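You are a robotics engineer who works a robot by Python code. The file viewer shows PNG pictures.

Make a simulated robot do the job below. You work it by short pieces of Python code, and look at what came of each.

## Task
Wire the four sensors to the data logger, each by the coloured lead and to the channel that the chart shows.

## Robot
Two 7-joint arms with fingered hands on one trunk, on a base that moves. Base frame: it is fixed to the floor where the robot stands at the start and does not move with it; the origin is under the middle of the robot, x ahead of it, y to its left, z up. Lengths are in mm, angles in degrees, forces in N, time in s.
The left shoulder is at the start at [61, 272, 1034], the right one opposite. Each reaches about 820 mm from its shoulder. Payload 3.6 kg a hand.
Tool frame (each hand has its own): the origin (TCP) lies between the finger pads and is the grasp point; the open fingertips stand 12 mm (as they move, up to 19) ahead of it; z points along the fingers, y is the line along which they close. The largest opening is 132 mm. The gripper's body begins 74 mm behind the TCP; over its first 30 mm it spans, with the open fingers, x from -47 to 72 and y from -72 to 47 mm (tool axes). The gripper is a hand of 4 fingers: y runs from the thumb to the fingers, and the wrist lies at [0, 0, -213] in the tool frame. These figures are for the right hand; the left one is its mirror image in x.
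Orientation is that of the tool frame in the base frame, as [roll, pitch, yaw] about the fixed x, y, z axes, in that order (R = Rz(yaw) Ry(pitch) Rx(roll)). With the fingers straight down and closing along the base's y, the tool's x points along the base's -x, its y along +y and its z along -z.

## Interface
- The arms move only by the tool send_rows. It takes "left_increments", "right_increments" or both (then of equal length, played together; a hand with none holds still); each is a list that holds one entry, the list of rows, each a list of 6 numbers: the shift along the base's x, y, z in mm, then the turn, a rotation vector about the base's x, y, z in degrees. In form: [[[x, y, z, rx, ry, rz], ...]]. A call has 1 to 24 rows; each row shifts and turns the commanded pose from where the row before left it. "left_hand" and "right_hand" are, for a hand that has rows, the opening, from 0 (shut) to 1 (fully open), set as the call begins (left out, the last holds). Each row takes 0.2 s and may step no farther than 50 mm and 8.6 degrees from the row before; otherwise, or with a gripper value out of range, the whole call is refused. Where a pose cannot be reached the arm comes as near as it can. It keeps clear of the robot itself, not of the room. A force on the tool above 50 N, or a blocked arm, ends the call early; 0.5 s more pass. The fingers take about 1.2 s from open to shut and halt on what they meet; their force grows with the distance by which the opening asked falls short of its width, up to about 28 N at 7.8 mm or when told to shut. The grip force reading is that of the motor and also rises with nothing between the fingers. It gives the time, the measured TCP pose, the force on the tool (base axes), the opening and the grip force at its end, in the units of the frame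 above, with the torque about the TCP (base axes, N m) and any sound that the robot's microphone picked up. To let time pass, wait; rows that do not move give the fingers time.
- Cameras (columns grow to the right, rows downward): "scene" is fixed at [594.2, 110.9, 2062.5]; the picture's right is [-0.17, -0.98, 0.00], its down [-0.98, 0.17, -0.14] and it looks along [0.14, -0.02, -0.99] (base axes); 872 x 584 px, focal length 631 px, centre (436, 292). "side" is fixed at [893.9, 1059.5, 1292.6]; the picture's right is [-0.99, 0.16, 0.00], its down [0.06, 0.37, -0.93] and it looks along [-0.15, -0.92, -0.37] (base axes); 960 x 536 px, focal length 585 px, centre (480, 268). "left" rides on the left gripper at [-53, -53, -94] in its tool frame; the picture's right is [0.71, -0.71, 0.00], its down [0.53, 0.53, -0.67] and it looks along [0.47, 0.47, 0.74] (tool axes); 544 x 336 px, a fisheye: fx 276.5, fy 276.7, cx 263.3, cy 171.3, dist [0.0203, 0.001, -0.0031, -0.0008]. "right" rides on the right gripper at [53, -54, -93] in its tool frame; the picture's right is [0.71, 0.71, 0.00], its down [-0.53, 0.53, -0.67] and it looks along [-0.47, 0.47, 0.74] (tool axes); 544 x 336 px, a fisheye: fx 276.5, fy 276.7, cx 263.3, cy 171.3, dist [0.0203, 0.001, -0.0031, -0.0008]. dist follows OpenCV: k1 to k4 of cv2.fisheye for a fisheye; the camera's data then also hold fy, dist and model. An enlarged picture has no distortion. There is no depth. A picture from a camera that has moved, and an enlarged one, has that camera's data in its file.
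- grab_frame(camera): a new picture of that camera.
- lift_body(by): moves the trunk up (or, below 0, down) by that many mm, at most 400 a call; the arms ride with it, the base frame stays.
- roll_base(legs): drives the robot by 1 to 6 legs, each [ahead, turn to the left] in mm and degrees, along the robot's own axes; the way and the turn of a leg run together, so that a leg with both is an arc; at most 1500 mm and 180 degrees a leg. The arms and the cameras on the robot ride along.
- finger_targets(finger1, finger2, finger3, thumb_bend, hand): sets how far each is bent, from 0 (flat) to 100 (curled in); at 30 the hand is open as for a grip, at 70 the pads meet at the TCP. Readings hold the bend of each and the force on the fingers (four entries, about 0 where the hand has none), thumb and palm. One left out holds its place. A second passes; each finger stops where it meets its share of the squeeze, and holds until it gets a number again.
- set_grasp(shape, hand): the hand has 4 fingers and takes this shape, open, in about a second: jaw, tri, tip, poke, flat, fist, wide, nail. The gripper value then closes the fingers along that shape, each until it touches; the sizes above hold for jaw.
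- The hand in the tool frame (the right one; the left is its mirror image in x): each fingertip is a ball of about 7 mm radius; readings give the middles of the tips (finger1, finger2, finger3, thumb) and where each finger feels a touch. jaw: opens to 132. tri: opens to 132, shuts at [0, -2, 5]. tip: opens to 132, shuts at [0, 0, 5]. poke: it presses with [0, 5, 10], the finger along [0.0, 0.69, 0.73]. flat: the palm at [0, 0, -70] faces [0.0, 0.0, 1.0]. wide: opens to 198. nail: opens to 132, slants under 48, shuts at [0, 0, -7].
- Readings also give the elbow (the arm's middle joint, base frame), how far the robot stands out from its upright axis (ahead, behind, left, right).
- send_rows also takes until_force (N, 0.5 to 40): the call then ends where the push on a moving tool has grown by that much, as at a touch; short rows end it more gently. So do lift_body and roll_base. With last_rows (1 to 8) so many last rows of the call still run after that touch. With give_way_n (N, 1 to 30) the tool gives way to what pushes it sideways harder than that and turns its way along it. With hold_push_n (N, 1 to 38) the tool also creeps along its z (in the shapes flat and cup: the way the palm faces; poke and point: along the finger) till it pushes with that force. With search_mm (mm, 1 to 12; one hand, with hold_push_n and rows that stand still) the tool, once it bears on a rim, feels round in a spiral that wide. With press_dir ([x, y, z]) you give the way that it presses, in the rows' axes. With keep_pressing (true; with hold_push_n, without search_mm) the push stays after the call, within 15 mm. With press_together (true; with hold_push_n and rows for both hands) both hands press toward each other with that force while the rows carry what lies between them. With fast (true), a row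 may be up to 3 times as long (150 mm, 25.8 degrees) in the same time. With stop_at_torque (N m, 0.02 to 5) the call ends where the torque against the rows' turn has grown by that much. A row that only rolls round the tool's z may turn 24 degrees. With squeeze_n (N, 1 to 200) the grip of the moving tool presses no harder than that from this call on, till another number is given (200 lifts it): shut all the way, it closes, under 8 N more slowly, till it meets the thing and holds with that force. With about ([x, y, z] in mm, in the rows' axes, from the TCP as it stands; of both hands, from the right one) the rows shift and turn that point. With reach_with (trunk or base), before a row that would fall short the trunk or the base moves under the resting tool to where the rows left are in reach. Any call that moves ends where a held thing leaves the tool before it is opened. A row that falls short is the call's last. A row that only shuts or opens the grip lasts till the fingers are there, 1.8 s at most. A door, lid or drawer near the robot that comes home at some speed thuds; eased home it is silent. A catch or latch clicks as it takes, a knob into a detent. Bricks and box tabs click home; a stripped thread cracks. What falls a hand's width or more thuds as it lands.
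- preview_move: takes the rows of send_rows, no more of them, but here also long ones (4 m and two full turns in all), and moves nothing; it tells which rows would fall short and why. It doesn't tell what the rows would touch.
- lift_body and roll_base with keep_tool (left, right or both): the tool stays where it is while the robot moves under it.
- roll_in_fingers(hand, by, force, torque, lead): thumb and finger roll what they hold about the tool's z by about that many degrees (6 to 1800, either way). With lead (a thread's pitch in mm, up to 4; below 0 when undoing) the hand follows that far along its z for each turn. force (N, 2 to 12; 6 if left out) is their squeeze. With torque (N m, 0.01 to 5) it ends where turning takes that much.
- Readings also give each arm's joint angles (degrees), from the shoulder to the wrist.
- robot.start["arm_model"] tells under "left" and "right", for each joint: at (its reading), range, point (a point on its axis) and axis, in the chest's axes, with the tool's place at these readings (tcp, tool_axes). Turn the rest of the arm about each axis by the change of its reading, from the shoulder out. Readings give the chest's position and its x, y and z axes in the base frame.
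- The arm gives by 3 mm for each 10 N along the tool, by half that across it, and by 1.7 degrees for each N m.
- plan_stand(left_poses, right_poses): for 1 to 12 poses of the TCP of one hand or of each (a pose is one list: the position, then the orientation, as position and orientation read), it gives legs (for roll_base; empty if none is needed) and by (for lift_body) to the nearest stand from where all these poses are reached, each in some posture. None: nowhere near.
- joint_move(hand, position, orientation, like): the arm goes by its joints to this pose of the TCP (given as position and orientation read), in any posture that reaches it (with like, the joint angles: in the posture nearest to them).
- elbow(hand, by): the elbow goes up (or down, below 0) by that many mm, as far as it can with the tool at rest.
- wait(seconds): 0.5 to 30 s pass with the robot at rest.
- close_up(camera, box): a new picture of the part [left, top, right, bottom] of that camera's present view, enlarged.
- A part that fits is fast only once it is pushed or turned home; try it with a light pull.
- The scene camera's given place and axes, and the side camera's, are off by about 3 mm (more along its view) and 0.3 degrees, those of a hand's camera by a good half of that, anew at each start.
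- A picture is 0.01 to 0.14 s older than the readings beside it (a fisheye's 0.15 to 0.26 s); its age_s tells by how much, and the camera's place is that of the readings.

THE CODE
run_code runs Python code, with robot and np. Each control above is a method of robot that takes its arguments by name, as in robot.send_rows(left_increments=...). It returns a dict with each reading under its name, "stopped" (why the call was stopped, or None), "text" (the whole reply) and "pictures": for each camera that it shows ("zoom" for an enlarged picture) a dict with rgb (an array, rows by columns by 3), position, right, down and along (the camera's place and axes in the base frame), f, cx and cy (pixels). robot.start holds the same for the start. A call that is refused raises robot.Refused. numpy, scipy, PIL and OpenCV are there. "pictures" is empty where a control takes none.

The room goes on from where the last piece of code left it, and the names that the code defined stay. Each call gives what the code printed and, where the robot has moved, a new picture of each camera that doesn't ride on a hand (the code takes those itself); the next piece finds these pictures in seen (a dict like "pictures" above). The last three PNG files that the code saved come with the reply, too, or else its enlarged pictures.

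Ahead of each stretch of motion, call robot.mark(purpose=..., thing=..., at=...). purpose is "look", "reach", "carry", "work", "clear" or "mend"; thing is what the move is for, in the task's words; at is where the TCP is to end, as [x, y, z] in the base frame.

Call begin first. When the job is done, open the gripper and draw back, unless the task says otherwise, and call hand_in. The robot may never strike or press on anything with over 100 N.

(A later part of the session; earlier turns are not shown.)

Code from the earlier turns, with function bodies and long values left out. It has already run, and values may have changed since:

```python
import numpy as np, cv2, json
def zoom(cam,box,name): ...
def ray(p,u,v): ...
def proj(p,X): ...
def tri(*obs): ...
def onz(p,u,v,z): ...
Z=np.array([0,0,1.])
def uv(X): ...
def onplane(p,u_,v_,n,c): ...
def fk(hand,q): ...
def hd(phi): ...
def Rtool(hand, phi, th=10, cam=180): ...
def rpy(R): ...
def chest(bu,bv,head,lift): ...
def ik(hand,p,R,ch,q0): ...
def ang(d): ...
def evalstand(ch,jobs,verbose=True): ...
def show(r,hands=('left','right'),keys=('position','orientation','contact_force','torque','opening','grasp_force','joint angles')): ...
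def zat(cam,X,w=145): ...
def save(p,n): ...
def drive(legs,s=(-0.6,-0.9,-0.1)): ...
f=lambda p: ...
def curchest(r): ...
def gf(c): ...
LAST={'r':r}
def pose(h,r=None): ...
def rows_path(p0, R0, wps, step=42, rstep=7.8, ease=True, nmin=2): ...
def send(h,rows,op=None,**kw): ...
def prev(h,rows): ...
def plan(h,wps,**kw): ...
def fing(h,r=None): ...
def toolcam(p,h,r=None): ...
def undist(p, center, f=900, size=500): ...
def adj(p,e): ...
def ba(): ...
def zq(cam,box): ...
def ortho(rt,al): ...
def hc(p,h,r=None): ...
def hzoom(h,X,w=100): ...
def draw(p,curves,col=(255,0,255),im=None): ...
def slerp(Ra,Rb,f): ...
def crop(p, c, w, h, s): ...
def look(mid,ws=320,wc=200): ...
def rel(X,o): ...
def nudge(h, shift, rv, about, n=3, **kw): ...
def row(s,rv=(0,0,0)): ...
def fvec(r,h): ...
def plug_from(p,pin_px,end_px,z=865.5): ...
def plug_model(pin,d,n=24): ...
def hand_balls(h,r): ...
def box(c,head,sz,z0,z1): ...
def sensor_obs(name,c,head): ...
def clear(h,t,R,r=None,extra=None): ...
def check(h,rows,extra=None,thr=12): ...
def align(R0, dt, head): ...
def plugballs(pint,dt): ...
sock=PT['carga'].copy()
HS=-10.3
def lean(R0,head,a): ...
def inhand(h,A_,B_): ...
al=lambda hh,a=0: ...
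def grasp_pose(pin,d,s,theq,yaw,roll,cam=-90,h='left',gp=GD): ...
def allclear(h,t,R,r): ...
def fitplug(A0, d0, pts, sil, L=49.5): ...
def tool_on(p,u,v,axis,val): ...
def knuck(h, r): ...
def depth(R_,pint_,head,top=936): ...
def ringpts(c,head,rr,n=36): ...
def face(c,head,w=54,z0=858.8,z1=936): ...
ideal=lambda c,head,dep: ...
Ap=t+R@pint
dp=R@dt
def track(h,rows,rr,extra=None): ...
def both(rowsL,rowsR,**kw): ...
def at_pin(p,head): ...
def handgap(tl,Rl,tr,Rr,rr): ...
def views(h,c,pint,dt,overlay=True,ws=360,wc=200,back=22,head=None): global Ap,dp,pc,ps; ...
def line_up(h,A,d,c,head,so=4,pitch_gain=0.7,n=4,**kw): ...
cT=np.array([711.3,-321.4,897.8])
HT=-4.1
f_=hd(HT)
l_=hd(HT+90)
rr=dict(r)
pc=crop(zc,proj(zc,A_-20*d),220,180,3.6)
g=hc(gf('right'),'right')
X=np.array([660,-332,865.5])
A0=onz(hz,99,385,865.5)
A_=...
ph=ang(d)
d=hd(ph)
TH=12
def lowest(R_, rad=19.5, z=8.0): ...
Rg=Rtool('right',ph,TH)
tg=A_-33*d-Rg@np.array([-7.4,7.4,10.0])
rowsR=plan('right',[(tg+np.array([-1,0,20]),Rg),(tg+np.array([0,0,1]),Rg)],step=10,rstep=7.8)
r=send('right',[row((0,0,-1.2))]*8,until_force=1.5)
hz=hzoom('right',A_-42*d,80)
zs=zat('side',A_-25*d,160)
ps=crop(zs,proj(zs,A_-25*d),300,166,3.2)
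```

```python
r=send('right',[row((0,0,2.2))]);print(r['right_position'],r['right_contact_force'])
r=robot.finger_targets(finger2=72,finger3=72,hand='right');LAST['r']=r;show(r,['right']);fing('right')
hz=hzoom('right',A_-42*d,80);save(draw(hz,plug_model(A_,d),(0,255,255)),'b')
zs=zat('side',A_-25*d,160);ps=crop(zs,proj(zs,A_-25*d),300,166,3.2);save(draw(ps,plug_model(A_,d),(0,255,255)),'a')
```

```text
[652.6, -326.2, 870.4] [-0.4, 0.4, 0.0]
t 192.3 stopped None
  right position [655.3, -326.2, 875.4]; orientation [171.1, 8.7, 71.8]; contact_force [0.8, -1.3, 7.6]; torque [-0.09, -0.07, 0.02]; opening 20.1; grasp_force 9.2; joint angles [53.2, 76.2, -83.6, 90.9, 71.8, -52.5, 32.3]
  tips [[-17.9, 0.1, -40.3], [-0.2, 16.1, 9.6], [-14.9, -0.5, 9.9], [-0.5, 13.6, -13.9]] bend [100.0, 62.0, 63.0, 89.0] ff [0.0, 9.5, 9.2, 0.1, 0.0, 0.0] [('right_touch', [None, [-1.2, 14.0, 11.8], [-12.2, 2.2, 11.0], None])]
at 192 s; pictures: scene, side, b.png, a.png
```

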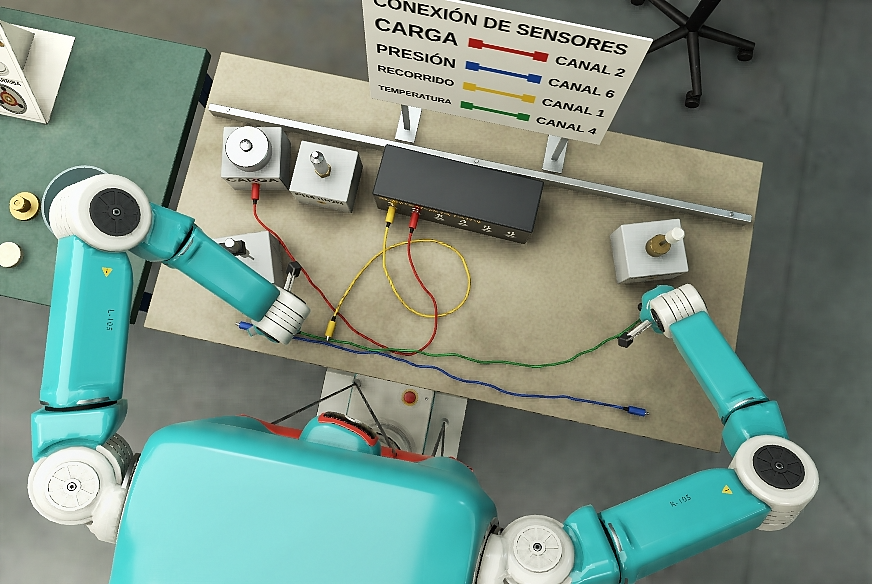

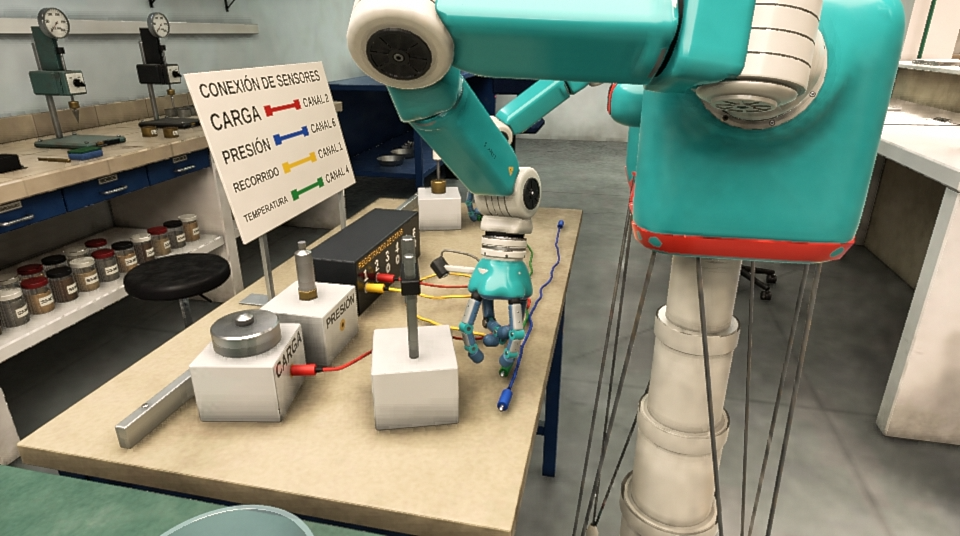

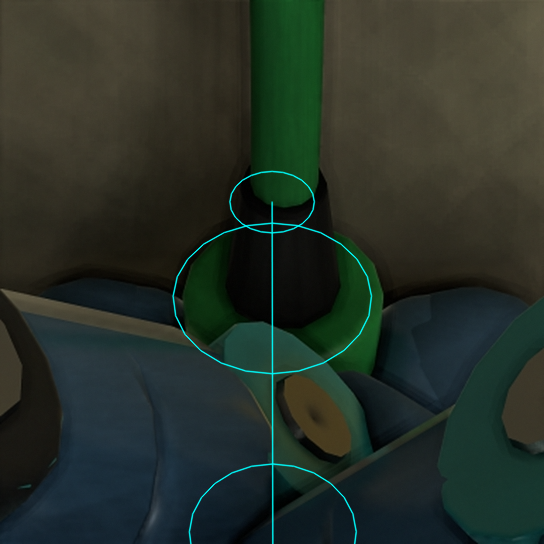

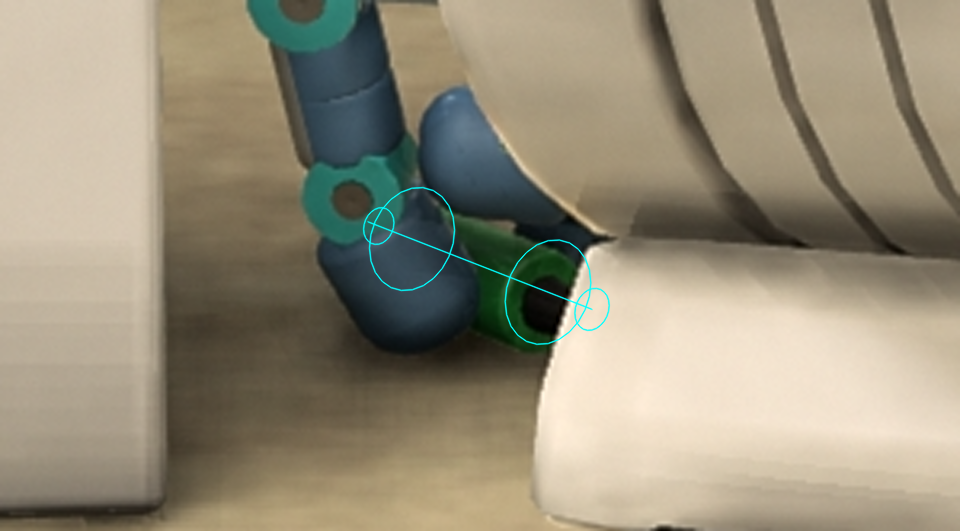

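```python
r=send('right',[row((0,0,5)),row((0,0,6))]);show(r,['right']);fing('right')
hz=hzoom('right',A_-42*d+8*Z,80);save(hz,'b')
zs=zat('side',A_-25*d,160);ps=crop(zs,proj(zs,A_-25*d),300,166,3.2);save(draw(ps,plug_model(A_,d),(0,255,255)),'a')
```

```text
t 193.3 stopped None
  right position [653.4, -325.9, 881.2]; orientation [171.6, 8.7, 71.7]; contact_force [0.6, -0.3, 0.3]; torque [-0.01, 0.0, -0.03]; opening 19.9; grasp_force 6.6; joint angles [53.6, 77.1, -83.3, 91.9, 72.5, -53.5, 31.9]
  tips [[-17.9, 0.1, -40.3], [0.2, 17.1, 9.8], [-14.1, -0.4, 7.8], [-0.5, 14.9, -15.5]] bend [100.0, 61.0, 64.0, 87.0] ff [0.0, 6.7, 6.7, 0.1, 0.0, 0.0] [('right_touch', [None, [-2.8, 13.7, 9.9], [-10.4, 3.2, 8.4], None])]
at 193 s; pictures: scene, side, b.png, a.png
```

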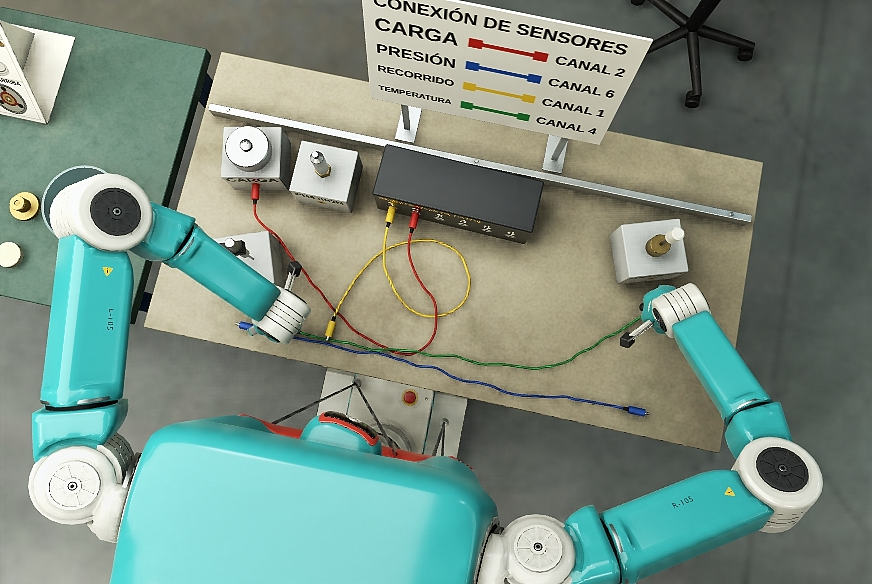

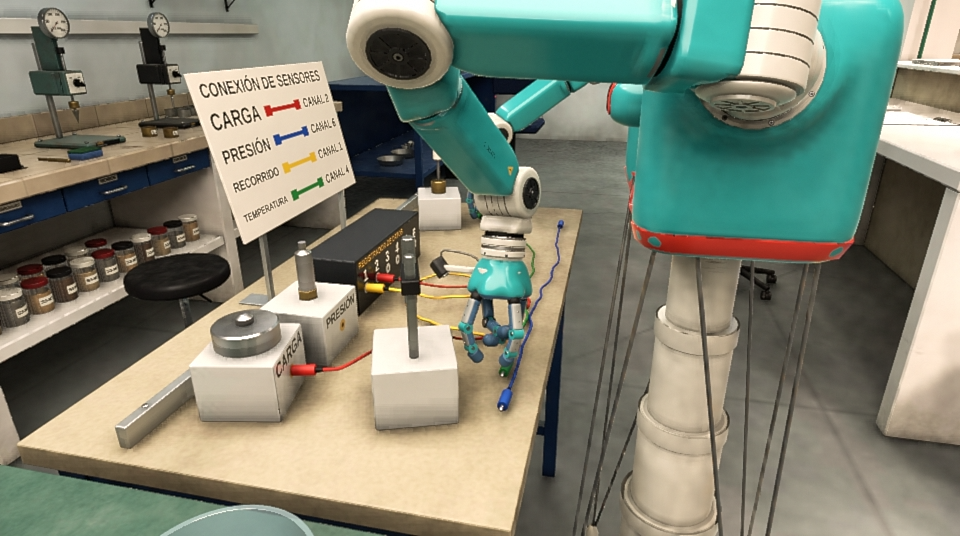

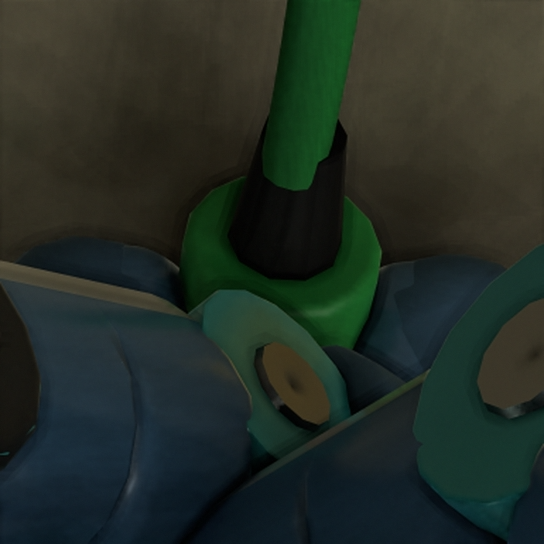

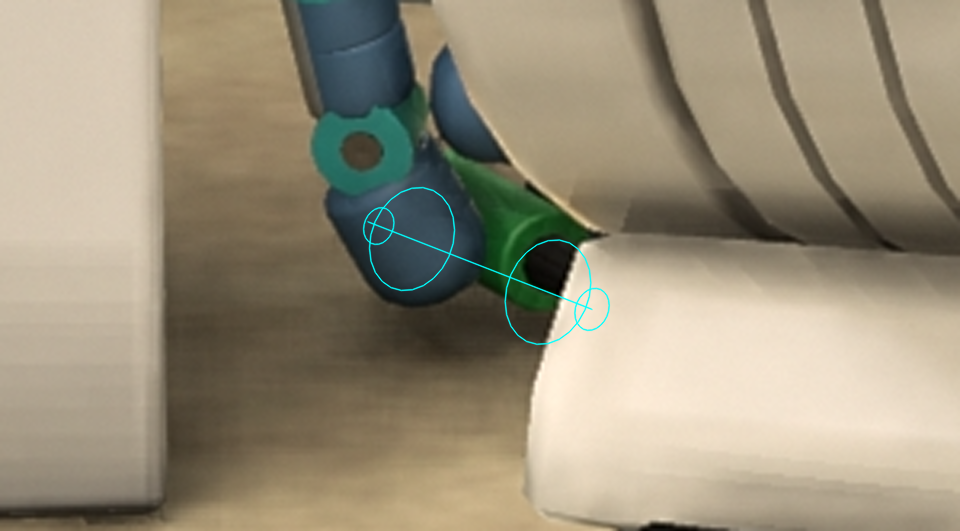

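```python
t,R=pose('right')
dt=R.T@(hd(-66)*np.cos(0.08)+Z*np.sin(0.08));pint=np.array([-6.6,8.4,9.5])+32*dt;print(pint,dt)
wps=[at_pin((676,-346,882),-45),at_pin(cT-16*f_-8*Z-6*l_,HT-10),at_pin(cT-10*f_+1*Z,HT+1)]
rowsR=plan('right',wps,step=12,rstep=6.5);print(len(rowsR));track('right',rowsR,r)
robot.mark(purpose='carry',thing='green lead, right plug to TEMPERATURA',at=wps[-1][0].round(0).tolist())
r=send('right',rowsR);show(r,['right']);fing('right')
views('right',cT,pint,dt,overlay=False,ws=300,wc=160,back=10)
hz=hzoom('right',Ap-42*dp,80);save(hz,'c')
```

```text
[-30.31  29.49  13.67] [-0.74  0.66  0.13]
11
[ 652. -325.  882.] {'temp': 11.8}
[ 651. -324.  883.] {'temp': 12.8}
[ 649. -322.  884.] {'temp': 14.6}
t 196.1 stopped None
  right position [657.1, -319.6, 907.0]; orientation [174.8, 5.1, 134.9]; contact_force [0.9, 0.2, -0.6]; torque [0.01, -0.01, 0.0]; opening 19.6; grasp_force 6.4; joint angles [53.2, 79.1, -80.1, 87.4, 91.2, -52.3, -46.9]
  tips [[-17.9, 0.1, -40.3], [-0.2, 19.3, 10.2], [-10.1, 0.5, 6.5], [-0.5, 14.9, -15.5]] bend [100.0, 60.0, 67.0, 89.0] ff [0.1, 6.8, 6.6, 0.0, 0.0, 0.0] [('right_touch', [None, [-1.8, 15.4, 9.6], [-9.2, 3.3, 8.0], None])]
pred rel [-10.6   0.6   1. ]
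at 196 s; pictures: scene, side, a.png, b.png, c.png
```

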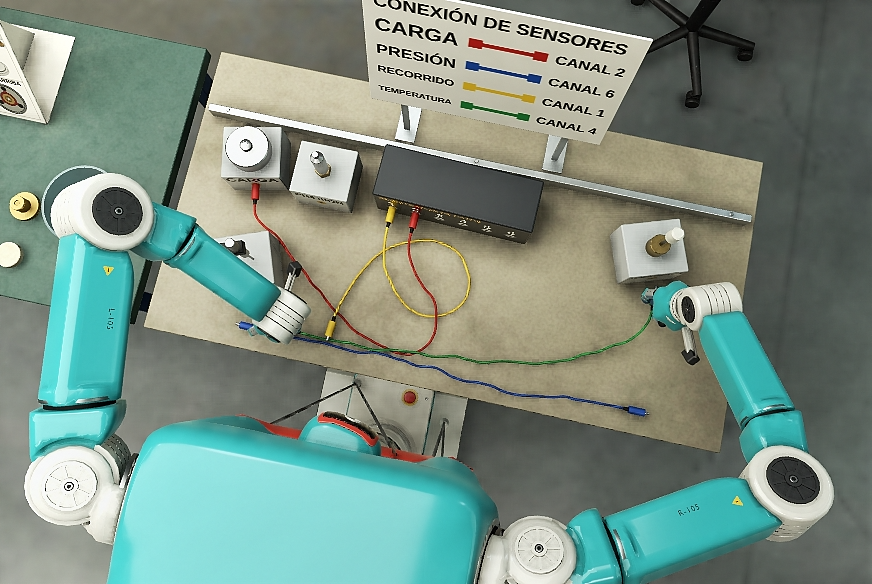

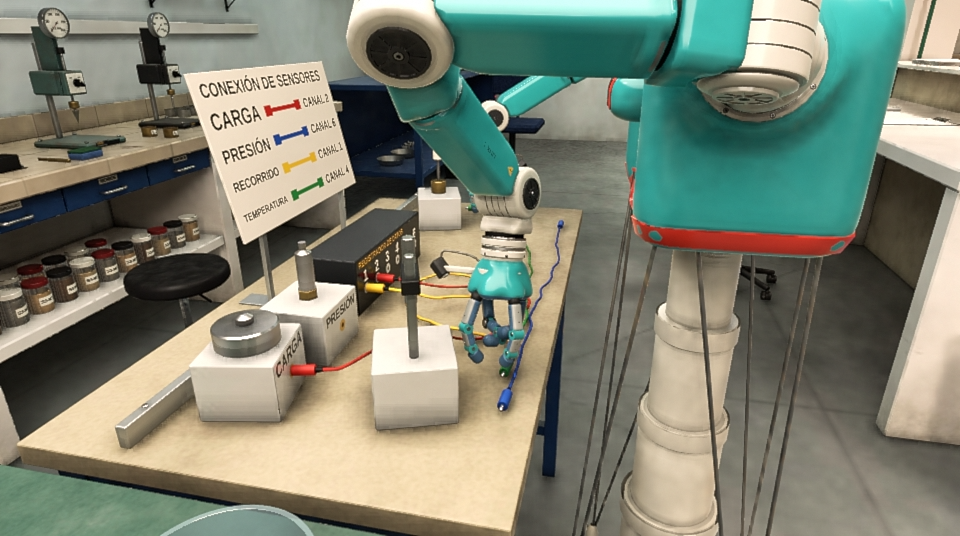

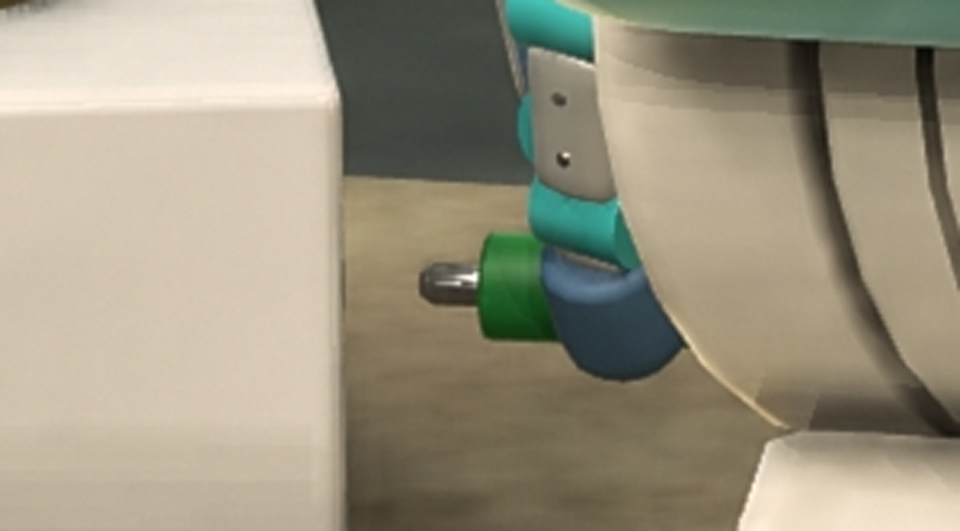

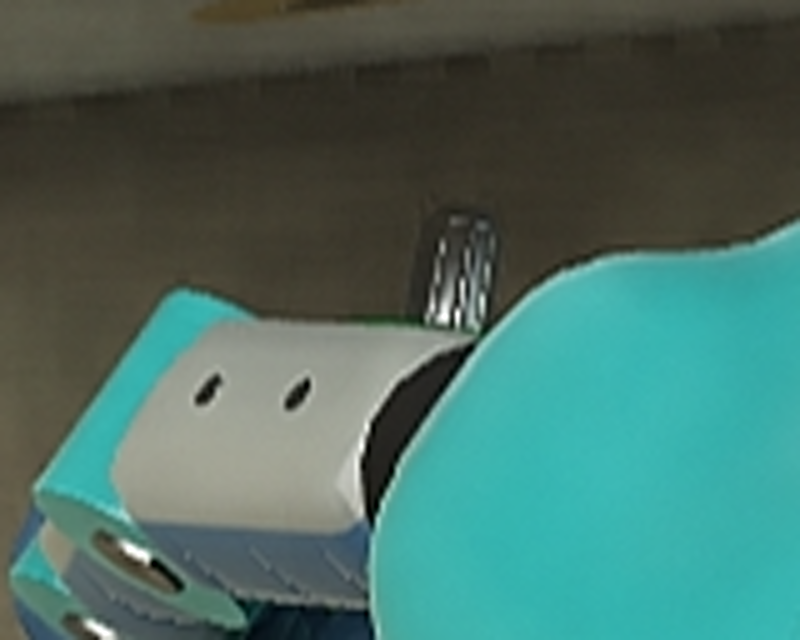

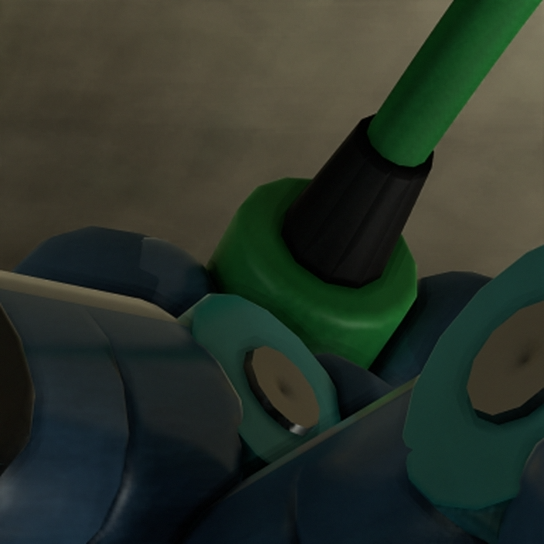

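```python
A_,d=fitplug(Ap+np.array([-2,-6,0]),hd(-18),[(ps,419,284,0),(ps,483,286,10),(pc,466,207,0),(hz,396,143,49.5),(hz,327,247,40)],
  [(ps,495,234,7),(ps,535,235,7),(ps,495,339,7),(ps,550,341,7),(pc,421,240,2.5),(pc,410,305,2.5),(pc,499,245,2.5),(pc,488,315,2.5),(hz,240,208,7),(hz,208,265,7),(hz,414,300,7),(hz,375,362,7)])
print(rel(A_,cT).round(1))
save(draw(ps,plug_model(A_,d)+[ringpts(cT,HT,10)],(0,255,255)),'a');save(draw(pc,plug_model(A_,d),(0,255,255)),'b');save(draw(hz,plug_model(A_,d),(0,255,255)),'c')
pint,dt=inhand('right',A_,A_-49.5*d);print(pint,dt)
t,R=pose('right');K=knuck('right',r)
Rt=align(R,dt,HT);print('depth aligned',depth(Rt,pint,HT),Rt[:,2].round(2),'now',depth(R,pint,HT))
print(allclear('right',cT+6.5*f_-Rt@pint,Rt,r))
print(prev('right',plan('right',[(cT-4*f_-Rt@pint,Rt),(cT+12*f_-Rt@pint,Rt)])))
```

```text
pin [ 698.  -326.8  894.9] heading -19.7 pitch 1.0 res [ 0.2 -0.1  0.3 -1.3  0.2 -0.1  0.7 -0.2  0.1  0.3 -0.8  0.1 -0.1  0.4 -0.1 -0.2 -0.  -0.4 -0.6 -0.2 -0.  -0.2 -0.3  0.1  0.4  0.  -0.1]
[-12.8  -6.3  -2.9]
plug len 49.5 heading -19.7 pitch 1.0
[-32.77  22.48  17.17] [-0.9   0.42  0.1 ]
depth aligned (np.float64(6.0), array([-38.,   8., -23.])) [ 0.11  0.04 -0.99] now (np.float64(11.1), array([-38.,   8., -23.]))
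{'temp': -6.8}
every row is in reach
right fingertips at the last pose, as now bent (base frame): [[694.0, -337.0, 952.0], [693.0, -310.0, 902.0], [693.0, -332.0, 904.0], [688.0, -314.0, 926.0]]
at 196 s; pictures: scene, side, a.png, b.png, c.png
```

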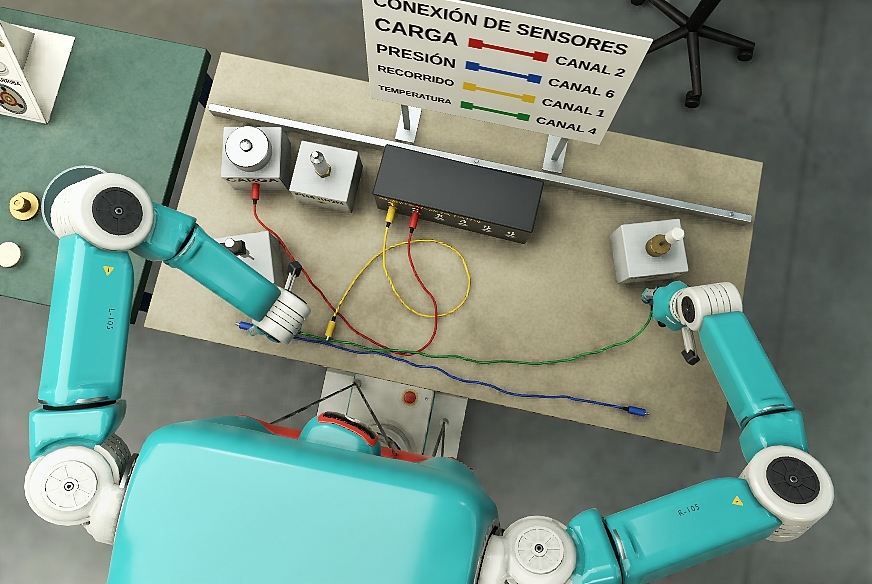

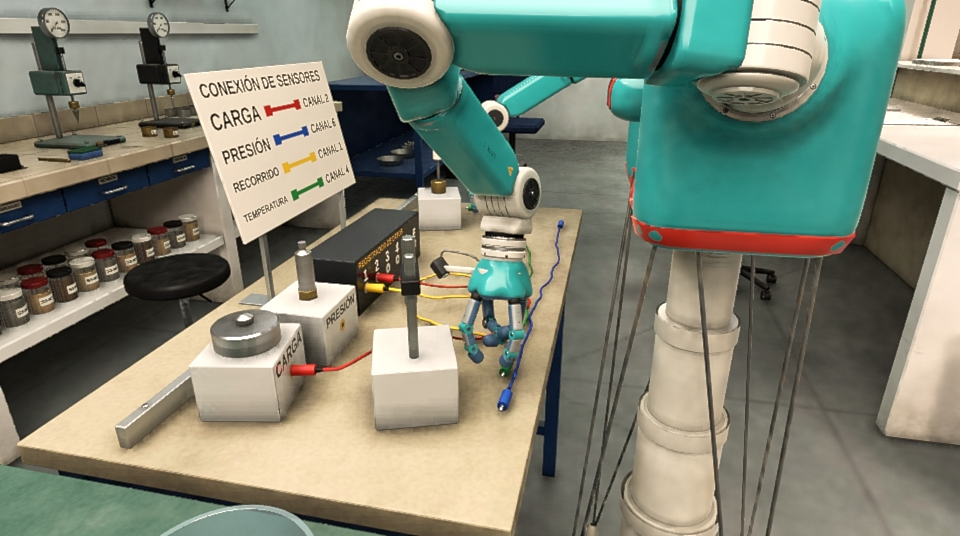

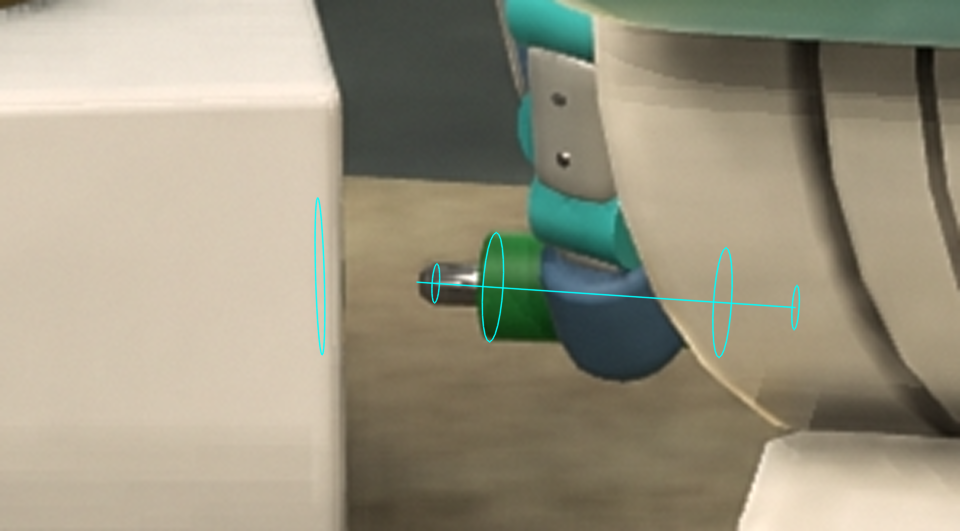

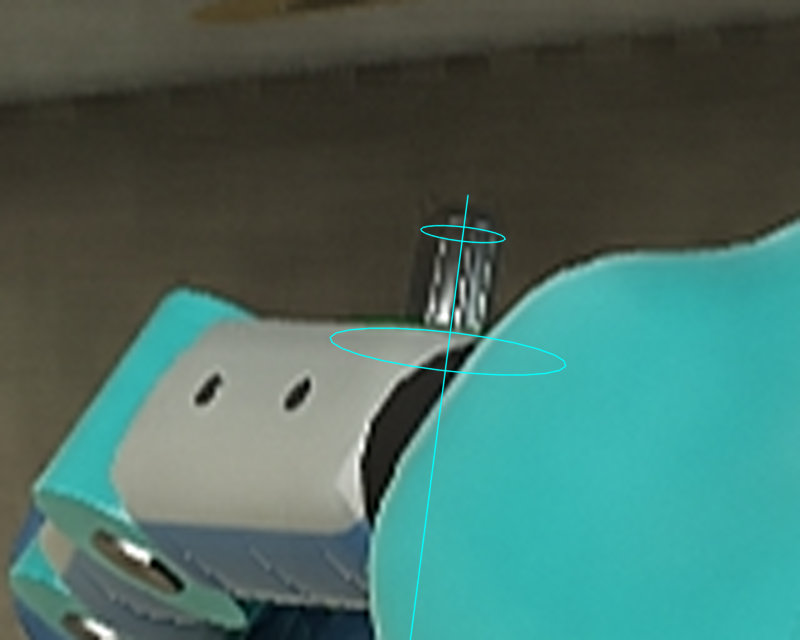

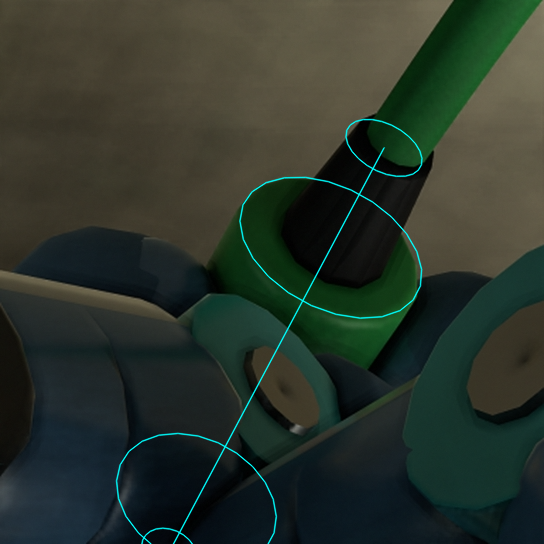

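```python
cn=cT+54*l_
zs2=zat('side',cn,160);pl=crop(zs2,proj(zs2,cn),300,260,3);save(draw(pl,face(cT,HT),(0,255,255)),'a')
zc2=zat('scene',cT);pc2=crop(zc2,proj(zc2,cT),160,100,5);save(draw(pc2,[ringpts(cT,HT,10),[cT]],(0,255,255)),'b')
cn2=sock+54*hd(HS+90)
zs3=zat('side',cn2,160);pl3=crop(zs3,proj(zs3,cn2),560,480,1.6);save(draw(pl3,face(sock,HS),(0,255,255)),'c')
```

```text
at 196 s; pictures: a.png, b.png, c.png
```

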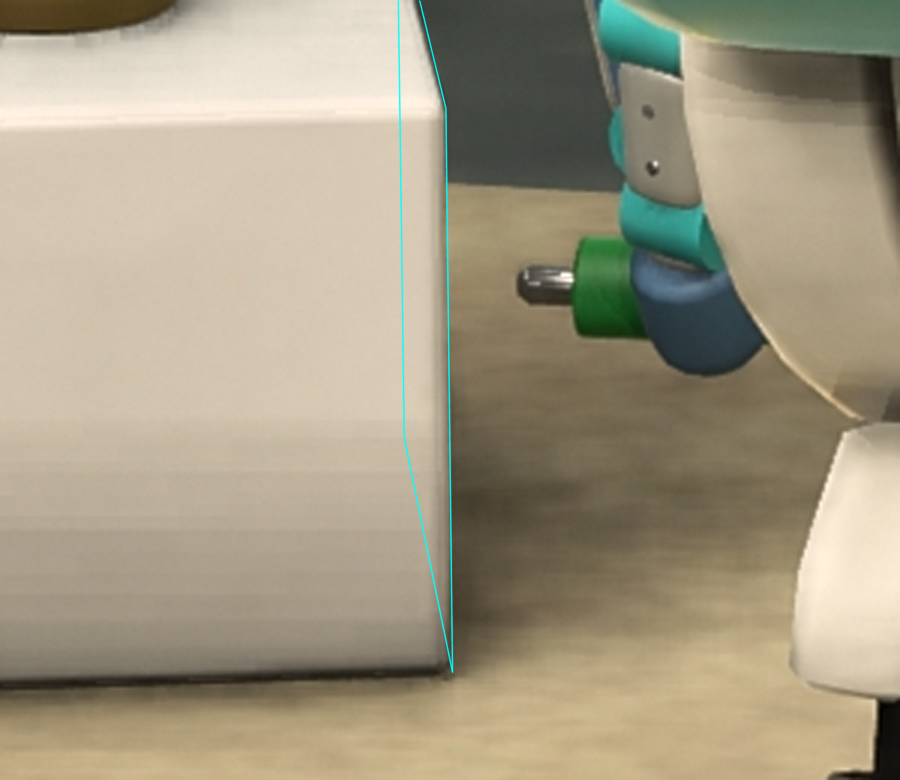

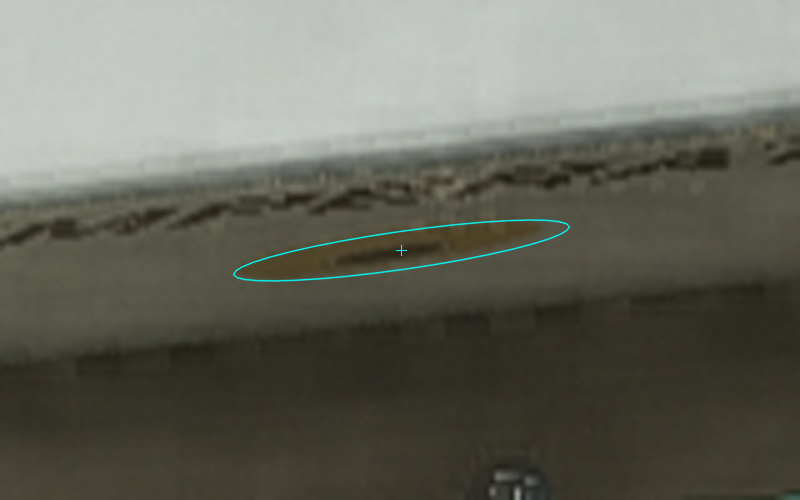

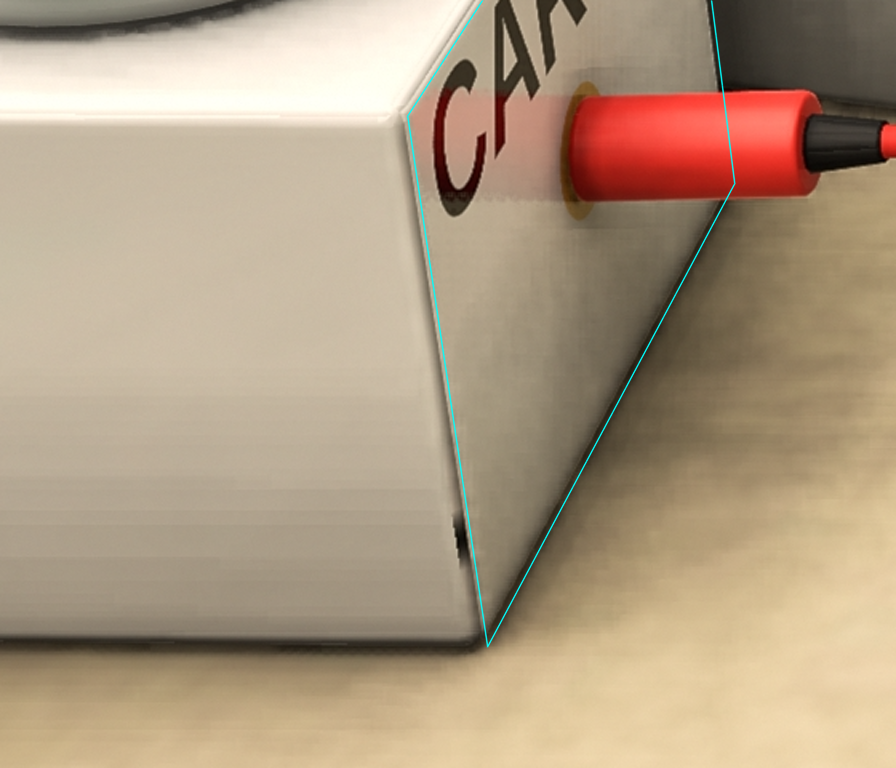

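```python
cT=onz(pc2,391,252,897.4);print(cT)
ball=A_-2.5*d
rv=13*Z-2.0*l_
robot.mark(purpose='work',thing='green lead, right plug into TEMPERATURA',at=(cT+10*f_-Rt@pint).round(0).tolist())
r=nudge('right',cT-6.5*f_-ball,rv,ball,n=4);show(r,['right']);fing('right')
views('right',cT,pint,dt,overlay=False,ws=240,wc=130,back=4)
save(draw(ps,[[cT],[cT-4*f_],[cT-14*f_]],(0,255,255)),'a');save(draw(pc,[[cT],[cT-4*f_],[cT-14*f_]],(0,255,255)),'b')
hz=hzoom('right',Ap-42*dp,80);save(draw(hz,plug_model(Ap,dp),(0,255,255)),'c')
```

```text
[ 711.3 -321.   897.4]
t 197.4 stopped None
  right position [667.1, -322.8, 908.2]; orientation [173.6, 7.1, 147.8]; contact_force [0.2, 0.7, -0.1]; torque [-0.01, -0.01, -0.02]; opening 20.3; grasp_force 6.8; joint angles [52.0, 78.7, -78.2, 85.2, 94.1, -51.3, -63.6]
  tips [[-17.9, 0.1, -40.3], [0.4, 19.3, 10.1], [-9.8, -0.7, 6.4], [-0.5, 14.9, -15.5]] bend [100.0, 60.0, 68.0, 88.0] ff [0.1, 6.6, 6.5, 0.1, 0.0, 0.1] [('right_touch', [None, [-0.9, 16.0, 9.9], [-7.3, 4.0, 7.7], None])]
pred rel [-2.3  0.3  0.4]
at 198 s; pictures: scene, side, a.png, b.png, c.png
```

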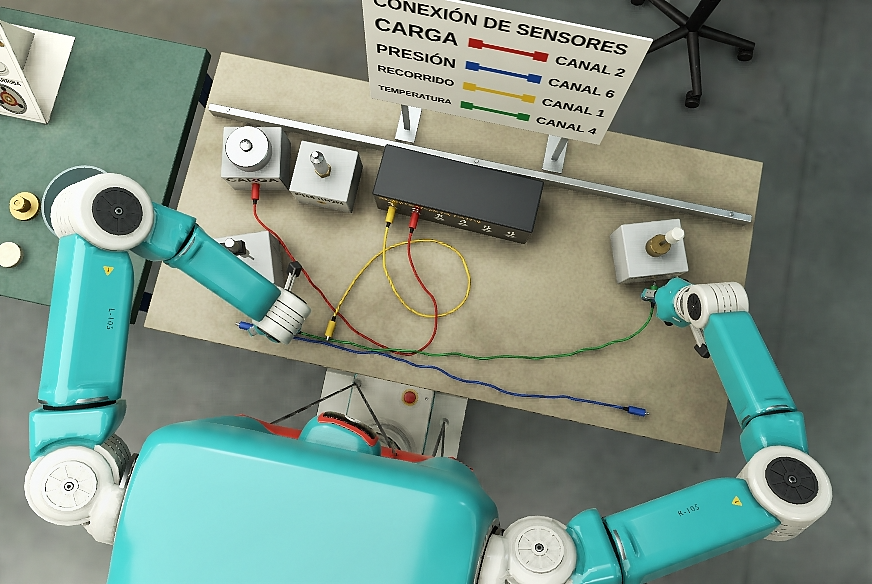

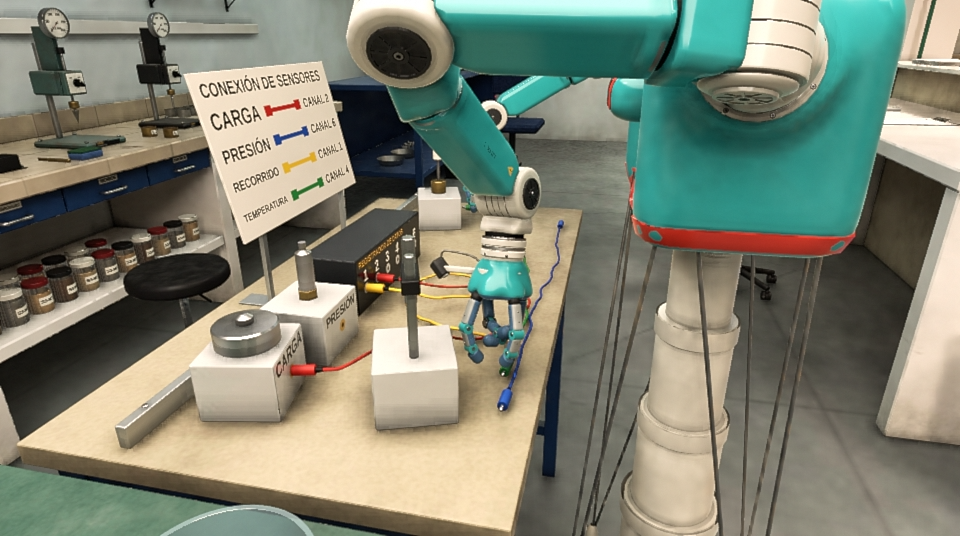

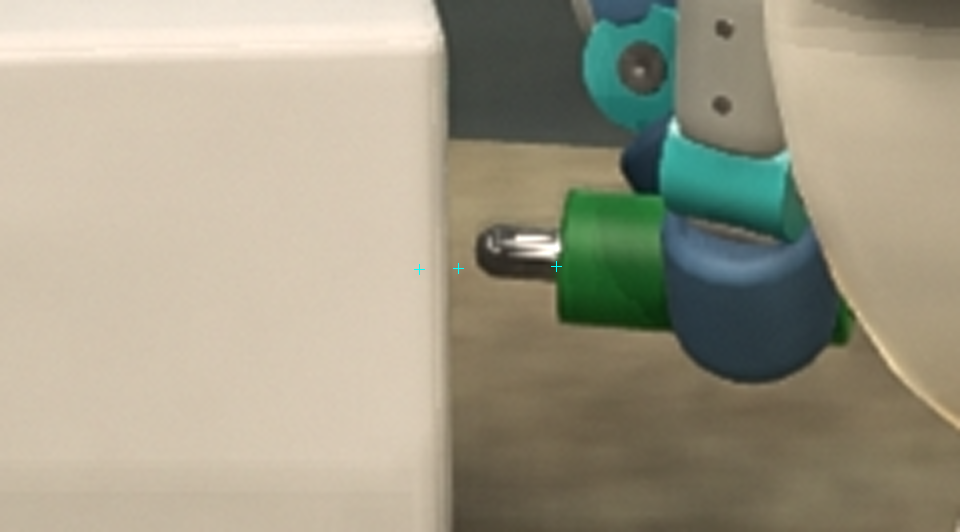

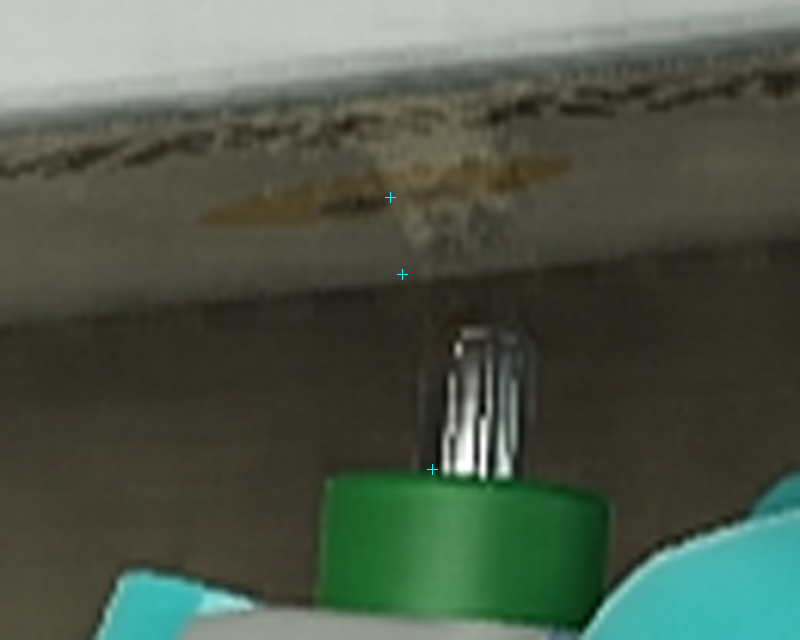

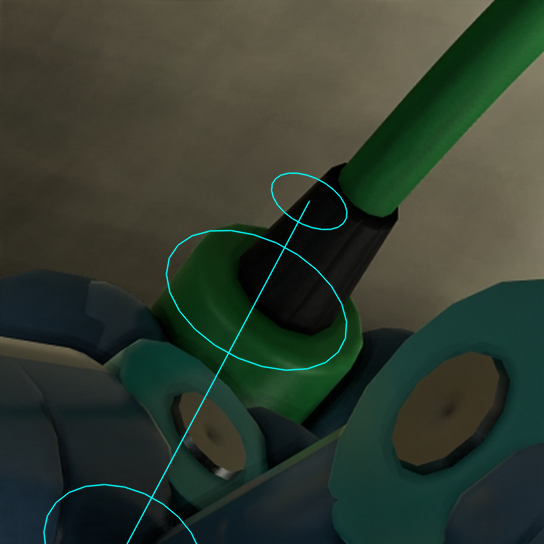

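```python
A_,d=fitplug(Ap+np.array([-2,-3,0]),hd(-12),[(ps,476,250,0),(ps,563,257,10),(pc,480,318,0),(hz,366,193,49.5),(hz,277,290,40)],
  [(ps,580,190,7),(ps,655,196,7),(ps,570,322,7),(ps,665,330,7),(pc,328,490,7),(pc,318,595,7),(pc,610,515,7),(pc,600,590,7),(hz,200,245,7),(hz,156,305,7),(hz,358,358,7),(hz,305,420,7)])
print(rel(A_,cT).round(1), tri((ps,476,250),(pc,480,318)))
pint,dt=inhand('right',A_,A_-49.5*d);print(pint,dt)
t,R=pose('right');K=knuck('right',r)
Rt=align(R,dt,HT);print('depth aligned',depth(Rt,pint,HT),Rt[:,2].round(2),'now',depth(R,pint,HT))
W=t+K@R.T;m=W[:,2]<937;print('knuckle gap',-((W[m]-cT)@f_).max())
```

```text
pin [ 705.4 -323.8  898.2] heading -13.6 pitch 2.1 res [ 0.2  0.  -0.2 -0.8  0.1 -0.   1.   0.1  0.1  0.1 -0.4 -0.  -0.4  0.8 -0.2 -0.1 -0.3 -0.4 -0.1 -0.2  0.1 -0.3 -0.6 -0.1  0.  -0.1 -0.2]
[-5.7 -3.3  0.8] (array([ 704.7, -324. ,  898.2]), [0.4, 0.4])
plug len 49.5 heading -13.6 pitch 2.1
[-31.45  17.83  16.09] [-0.94  0.31  0.12]
depth aligned (np.float64(1.8), array([-38.,   8., -23.])) [ 0.12  0.06 -0.99] now (np.float64(5.5), array([-38.,   8., -23.]))
knuckle gap 11.251983201600842
at 198 s; pictures: none, as the robot has not moved
```

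```python
rows=[row(1.5*f_+2.0*l_-0.5*Z),row(2*f_+1.2*l_-0.3*Z),row(2*f_),row(2*f_),row(1.7*f_),row((0,0,0)),row((0,0,0))]
r=send('right',rows,until_force=4);show(r,['right']);fing('right');print(fvec(r,'right').round(1))
views('right',cT,pint,dt,overlay=False,ws=240,wc=130,back=12)
save(draw(ps,[[cT],[cT-4*f_],[cT-14*f_]],(0,255,255)),'a');save(draw(pc,[[cT],[cT-4*f_],[cT-14*f_]],(0,255,255)),'b')
```

```text
t 199.5 stopped None
  right position [674.8, -319.9, 907.5]; orientation [173.7, 6.9, 147.7]; contact_force [-2.3, 1.5, -0.1]; torque [-0.01, 0.04, 0.05]; opening 20.2; grasp_force 6.9; joint angles [52.6, 77.2, -78.1, 84.0, 93.7, -52.0, -63.0]
  tips [[-17.9, 0.1, -40.3], [0.4, 19.3, 10.1], [-7.5, 0.7, 6.0], [-0.5, 14.9, -15.5]] bend [100.0, 60.0, 69.0, 88.0] ff [0.0, 7.4, 6.8, 0.0, 0.0, 0.0] [('right_touch', [None, [-1.2, 15.9, 9.2], [-7.3, 4.9, 7.8], None])]
[-2.3  1.2 -0.3]
pred rel [ 1.7  0.1 -0.1]
at 200 s; pictures: scene, side, a.png, b.png
```

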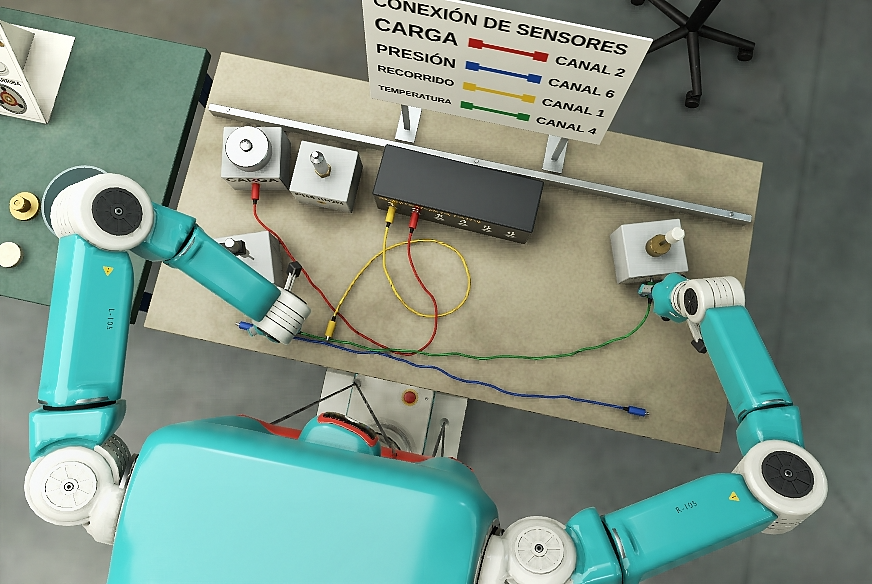

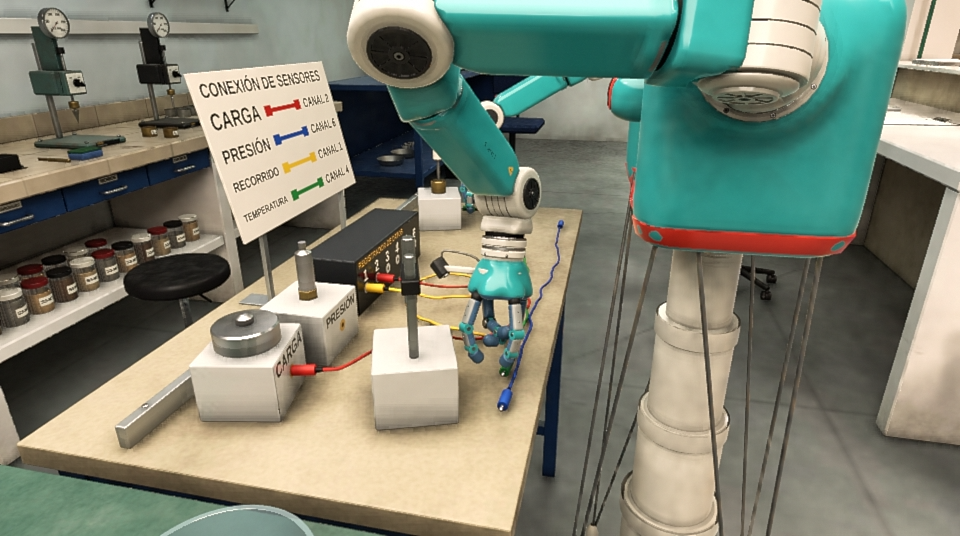

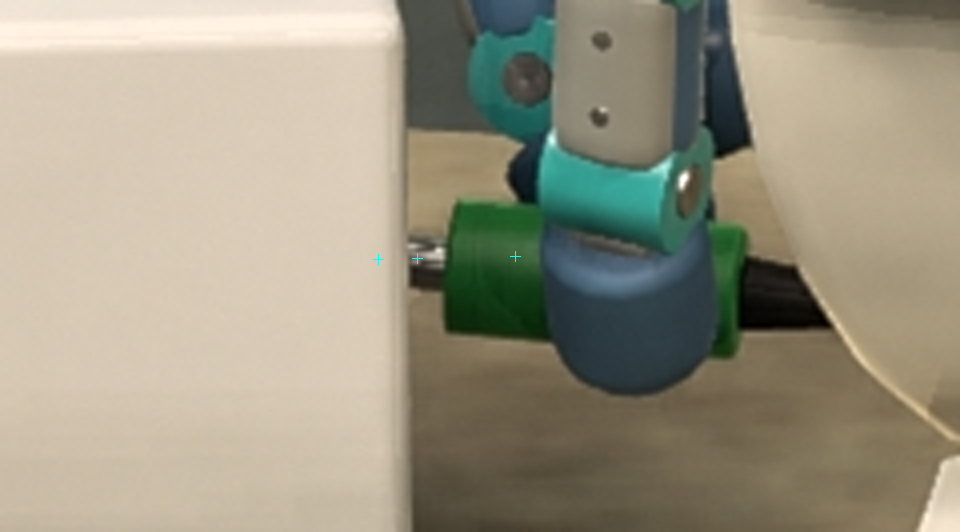

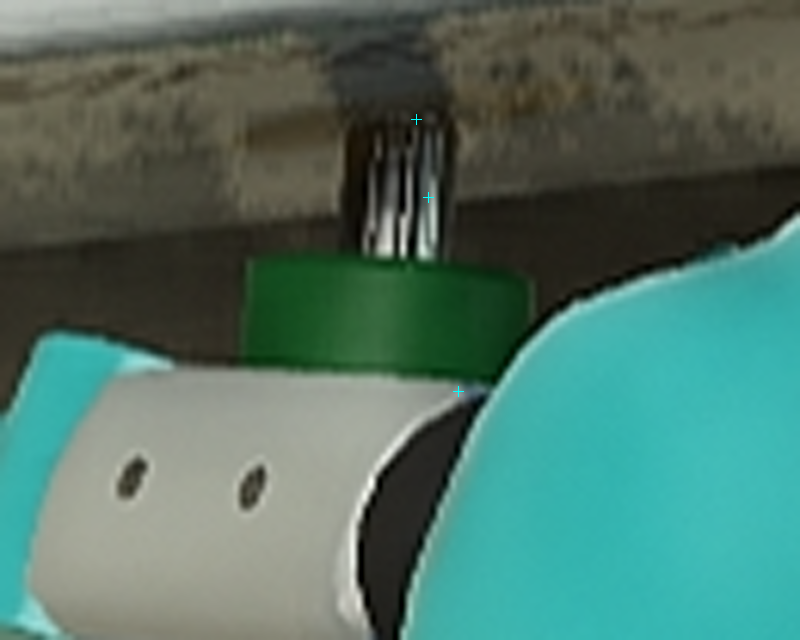

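```python
sh=4.5*f_-5.5*l_+1.8*Z
rows=[row(sh/4)]*4+[row((0,0,0))]*2
r=send('right',rows,until_force=7);show(r,['right']);fing('right');print(fvec(r,'right').round(1))
views('right',cT,pint,dt,overlay=False,ws=240,wc=130,back=14)
save(draw(ps,ideal(cT,HT,6.5),(0,255,255)),'a');save(draw(pc,ideal(cT,HT,6.5),(0,255,255)),'b')
hz=hzoom('right',cT-38*f_,90);save(draw(hz,ideal(cT,HT,6.5),(0,255,255)),'c')
```

```text
t 200.9 stopped None
  right position [678.0, -324.6, 907.7]; orientation [173.7, 6.8, 147.8]; contact_force [-4.3, 3.5, 0.0]; torque [0.0, 0.04, 0.08]; opening 19.5; grasp_force 8.3; joint angles [52.9, 76.5, -77.7, 82.3, 94.7, -52.9, -64.6]
  tips [[-17.9, 0.1, -40.3], [0.4, 19.3, 10.1], [-7.1, 0.2, 4.8], [-0.5, 14.9, -15.5]] bend [100.0, 60.0, 70.0, 90.0] ff [0.0, 9.0, 6.8, 0.0, 0.1, 0.0] [('right_touch', [None, [-1.6, 15.5, 10.4], [-6.1, 3.6, 8.2], None])]
[-5.6  3.1  0.1]
pred rel [ 5.2 -4.3  0.1]
at 201 s; pictures: scene, side, a.png, b.png, c.png
```

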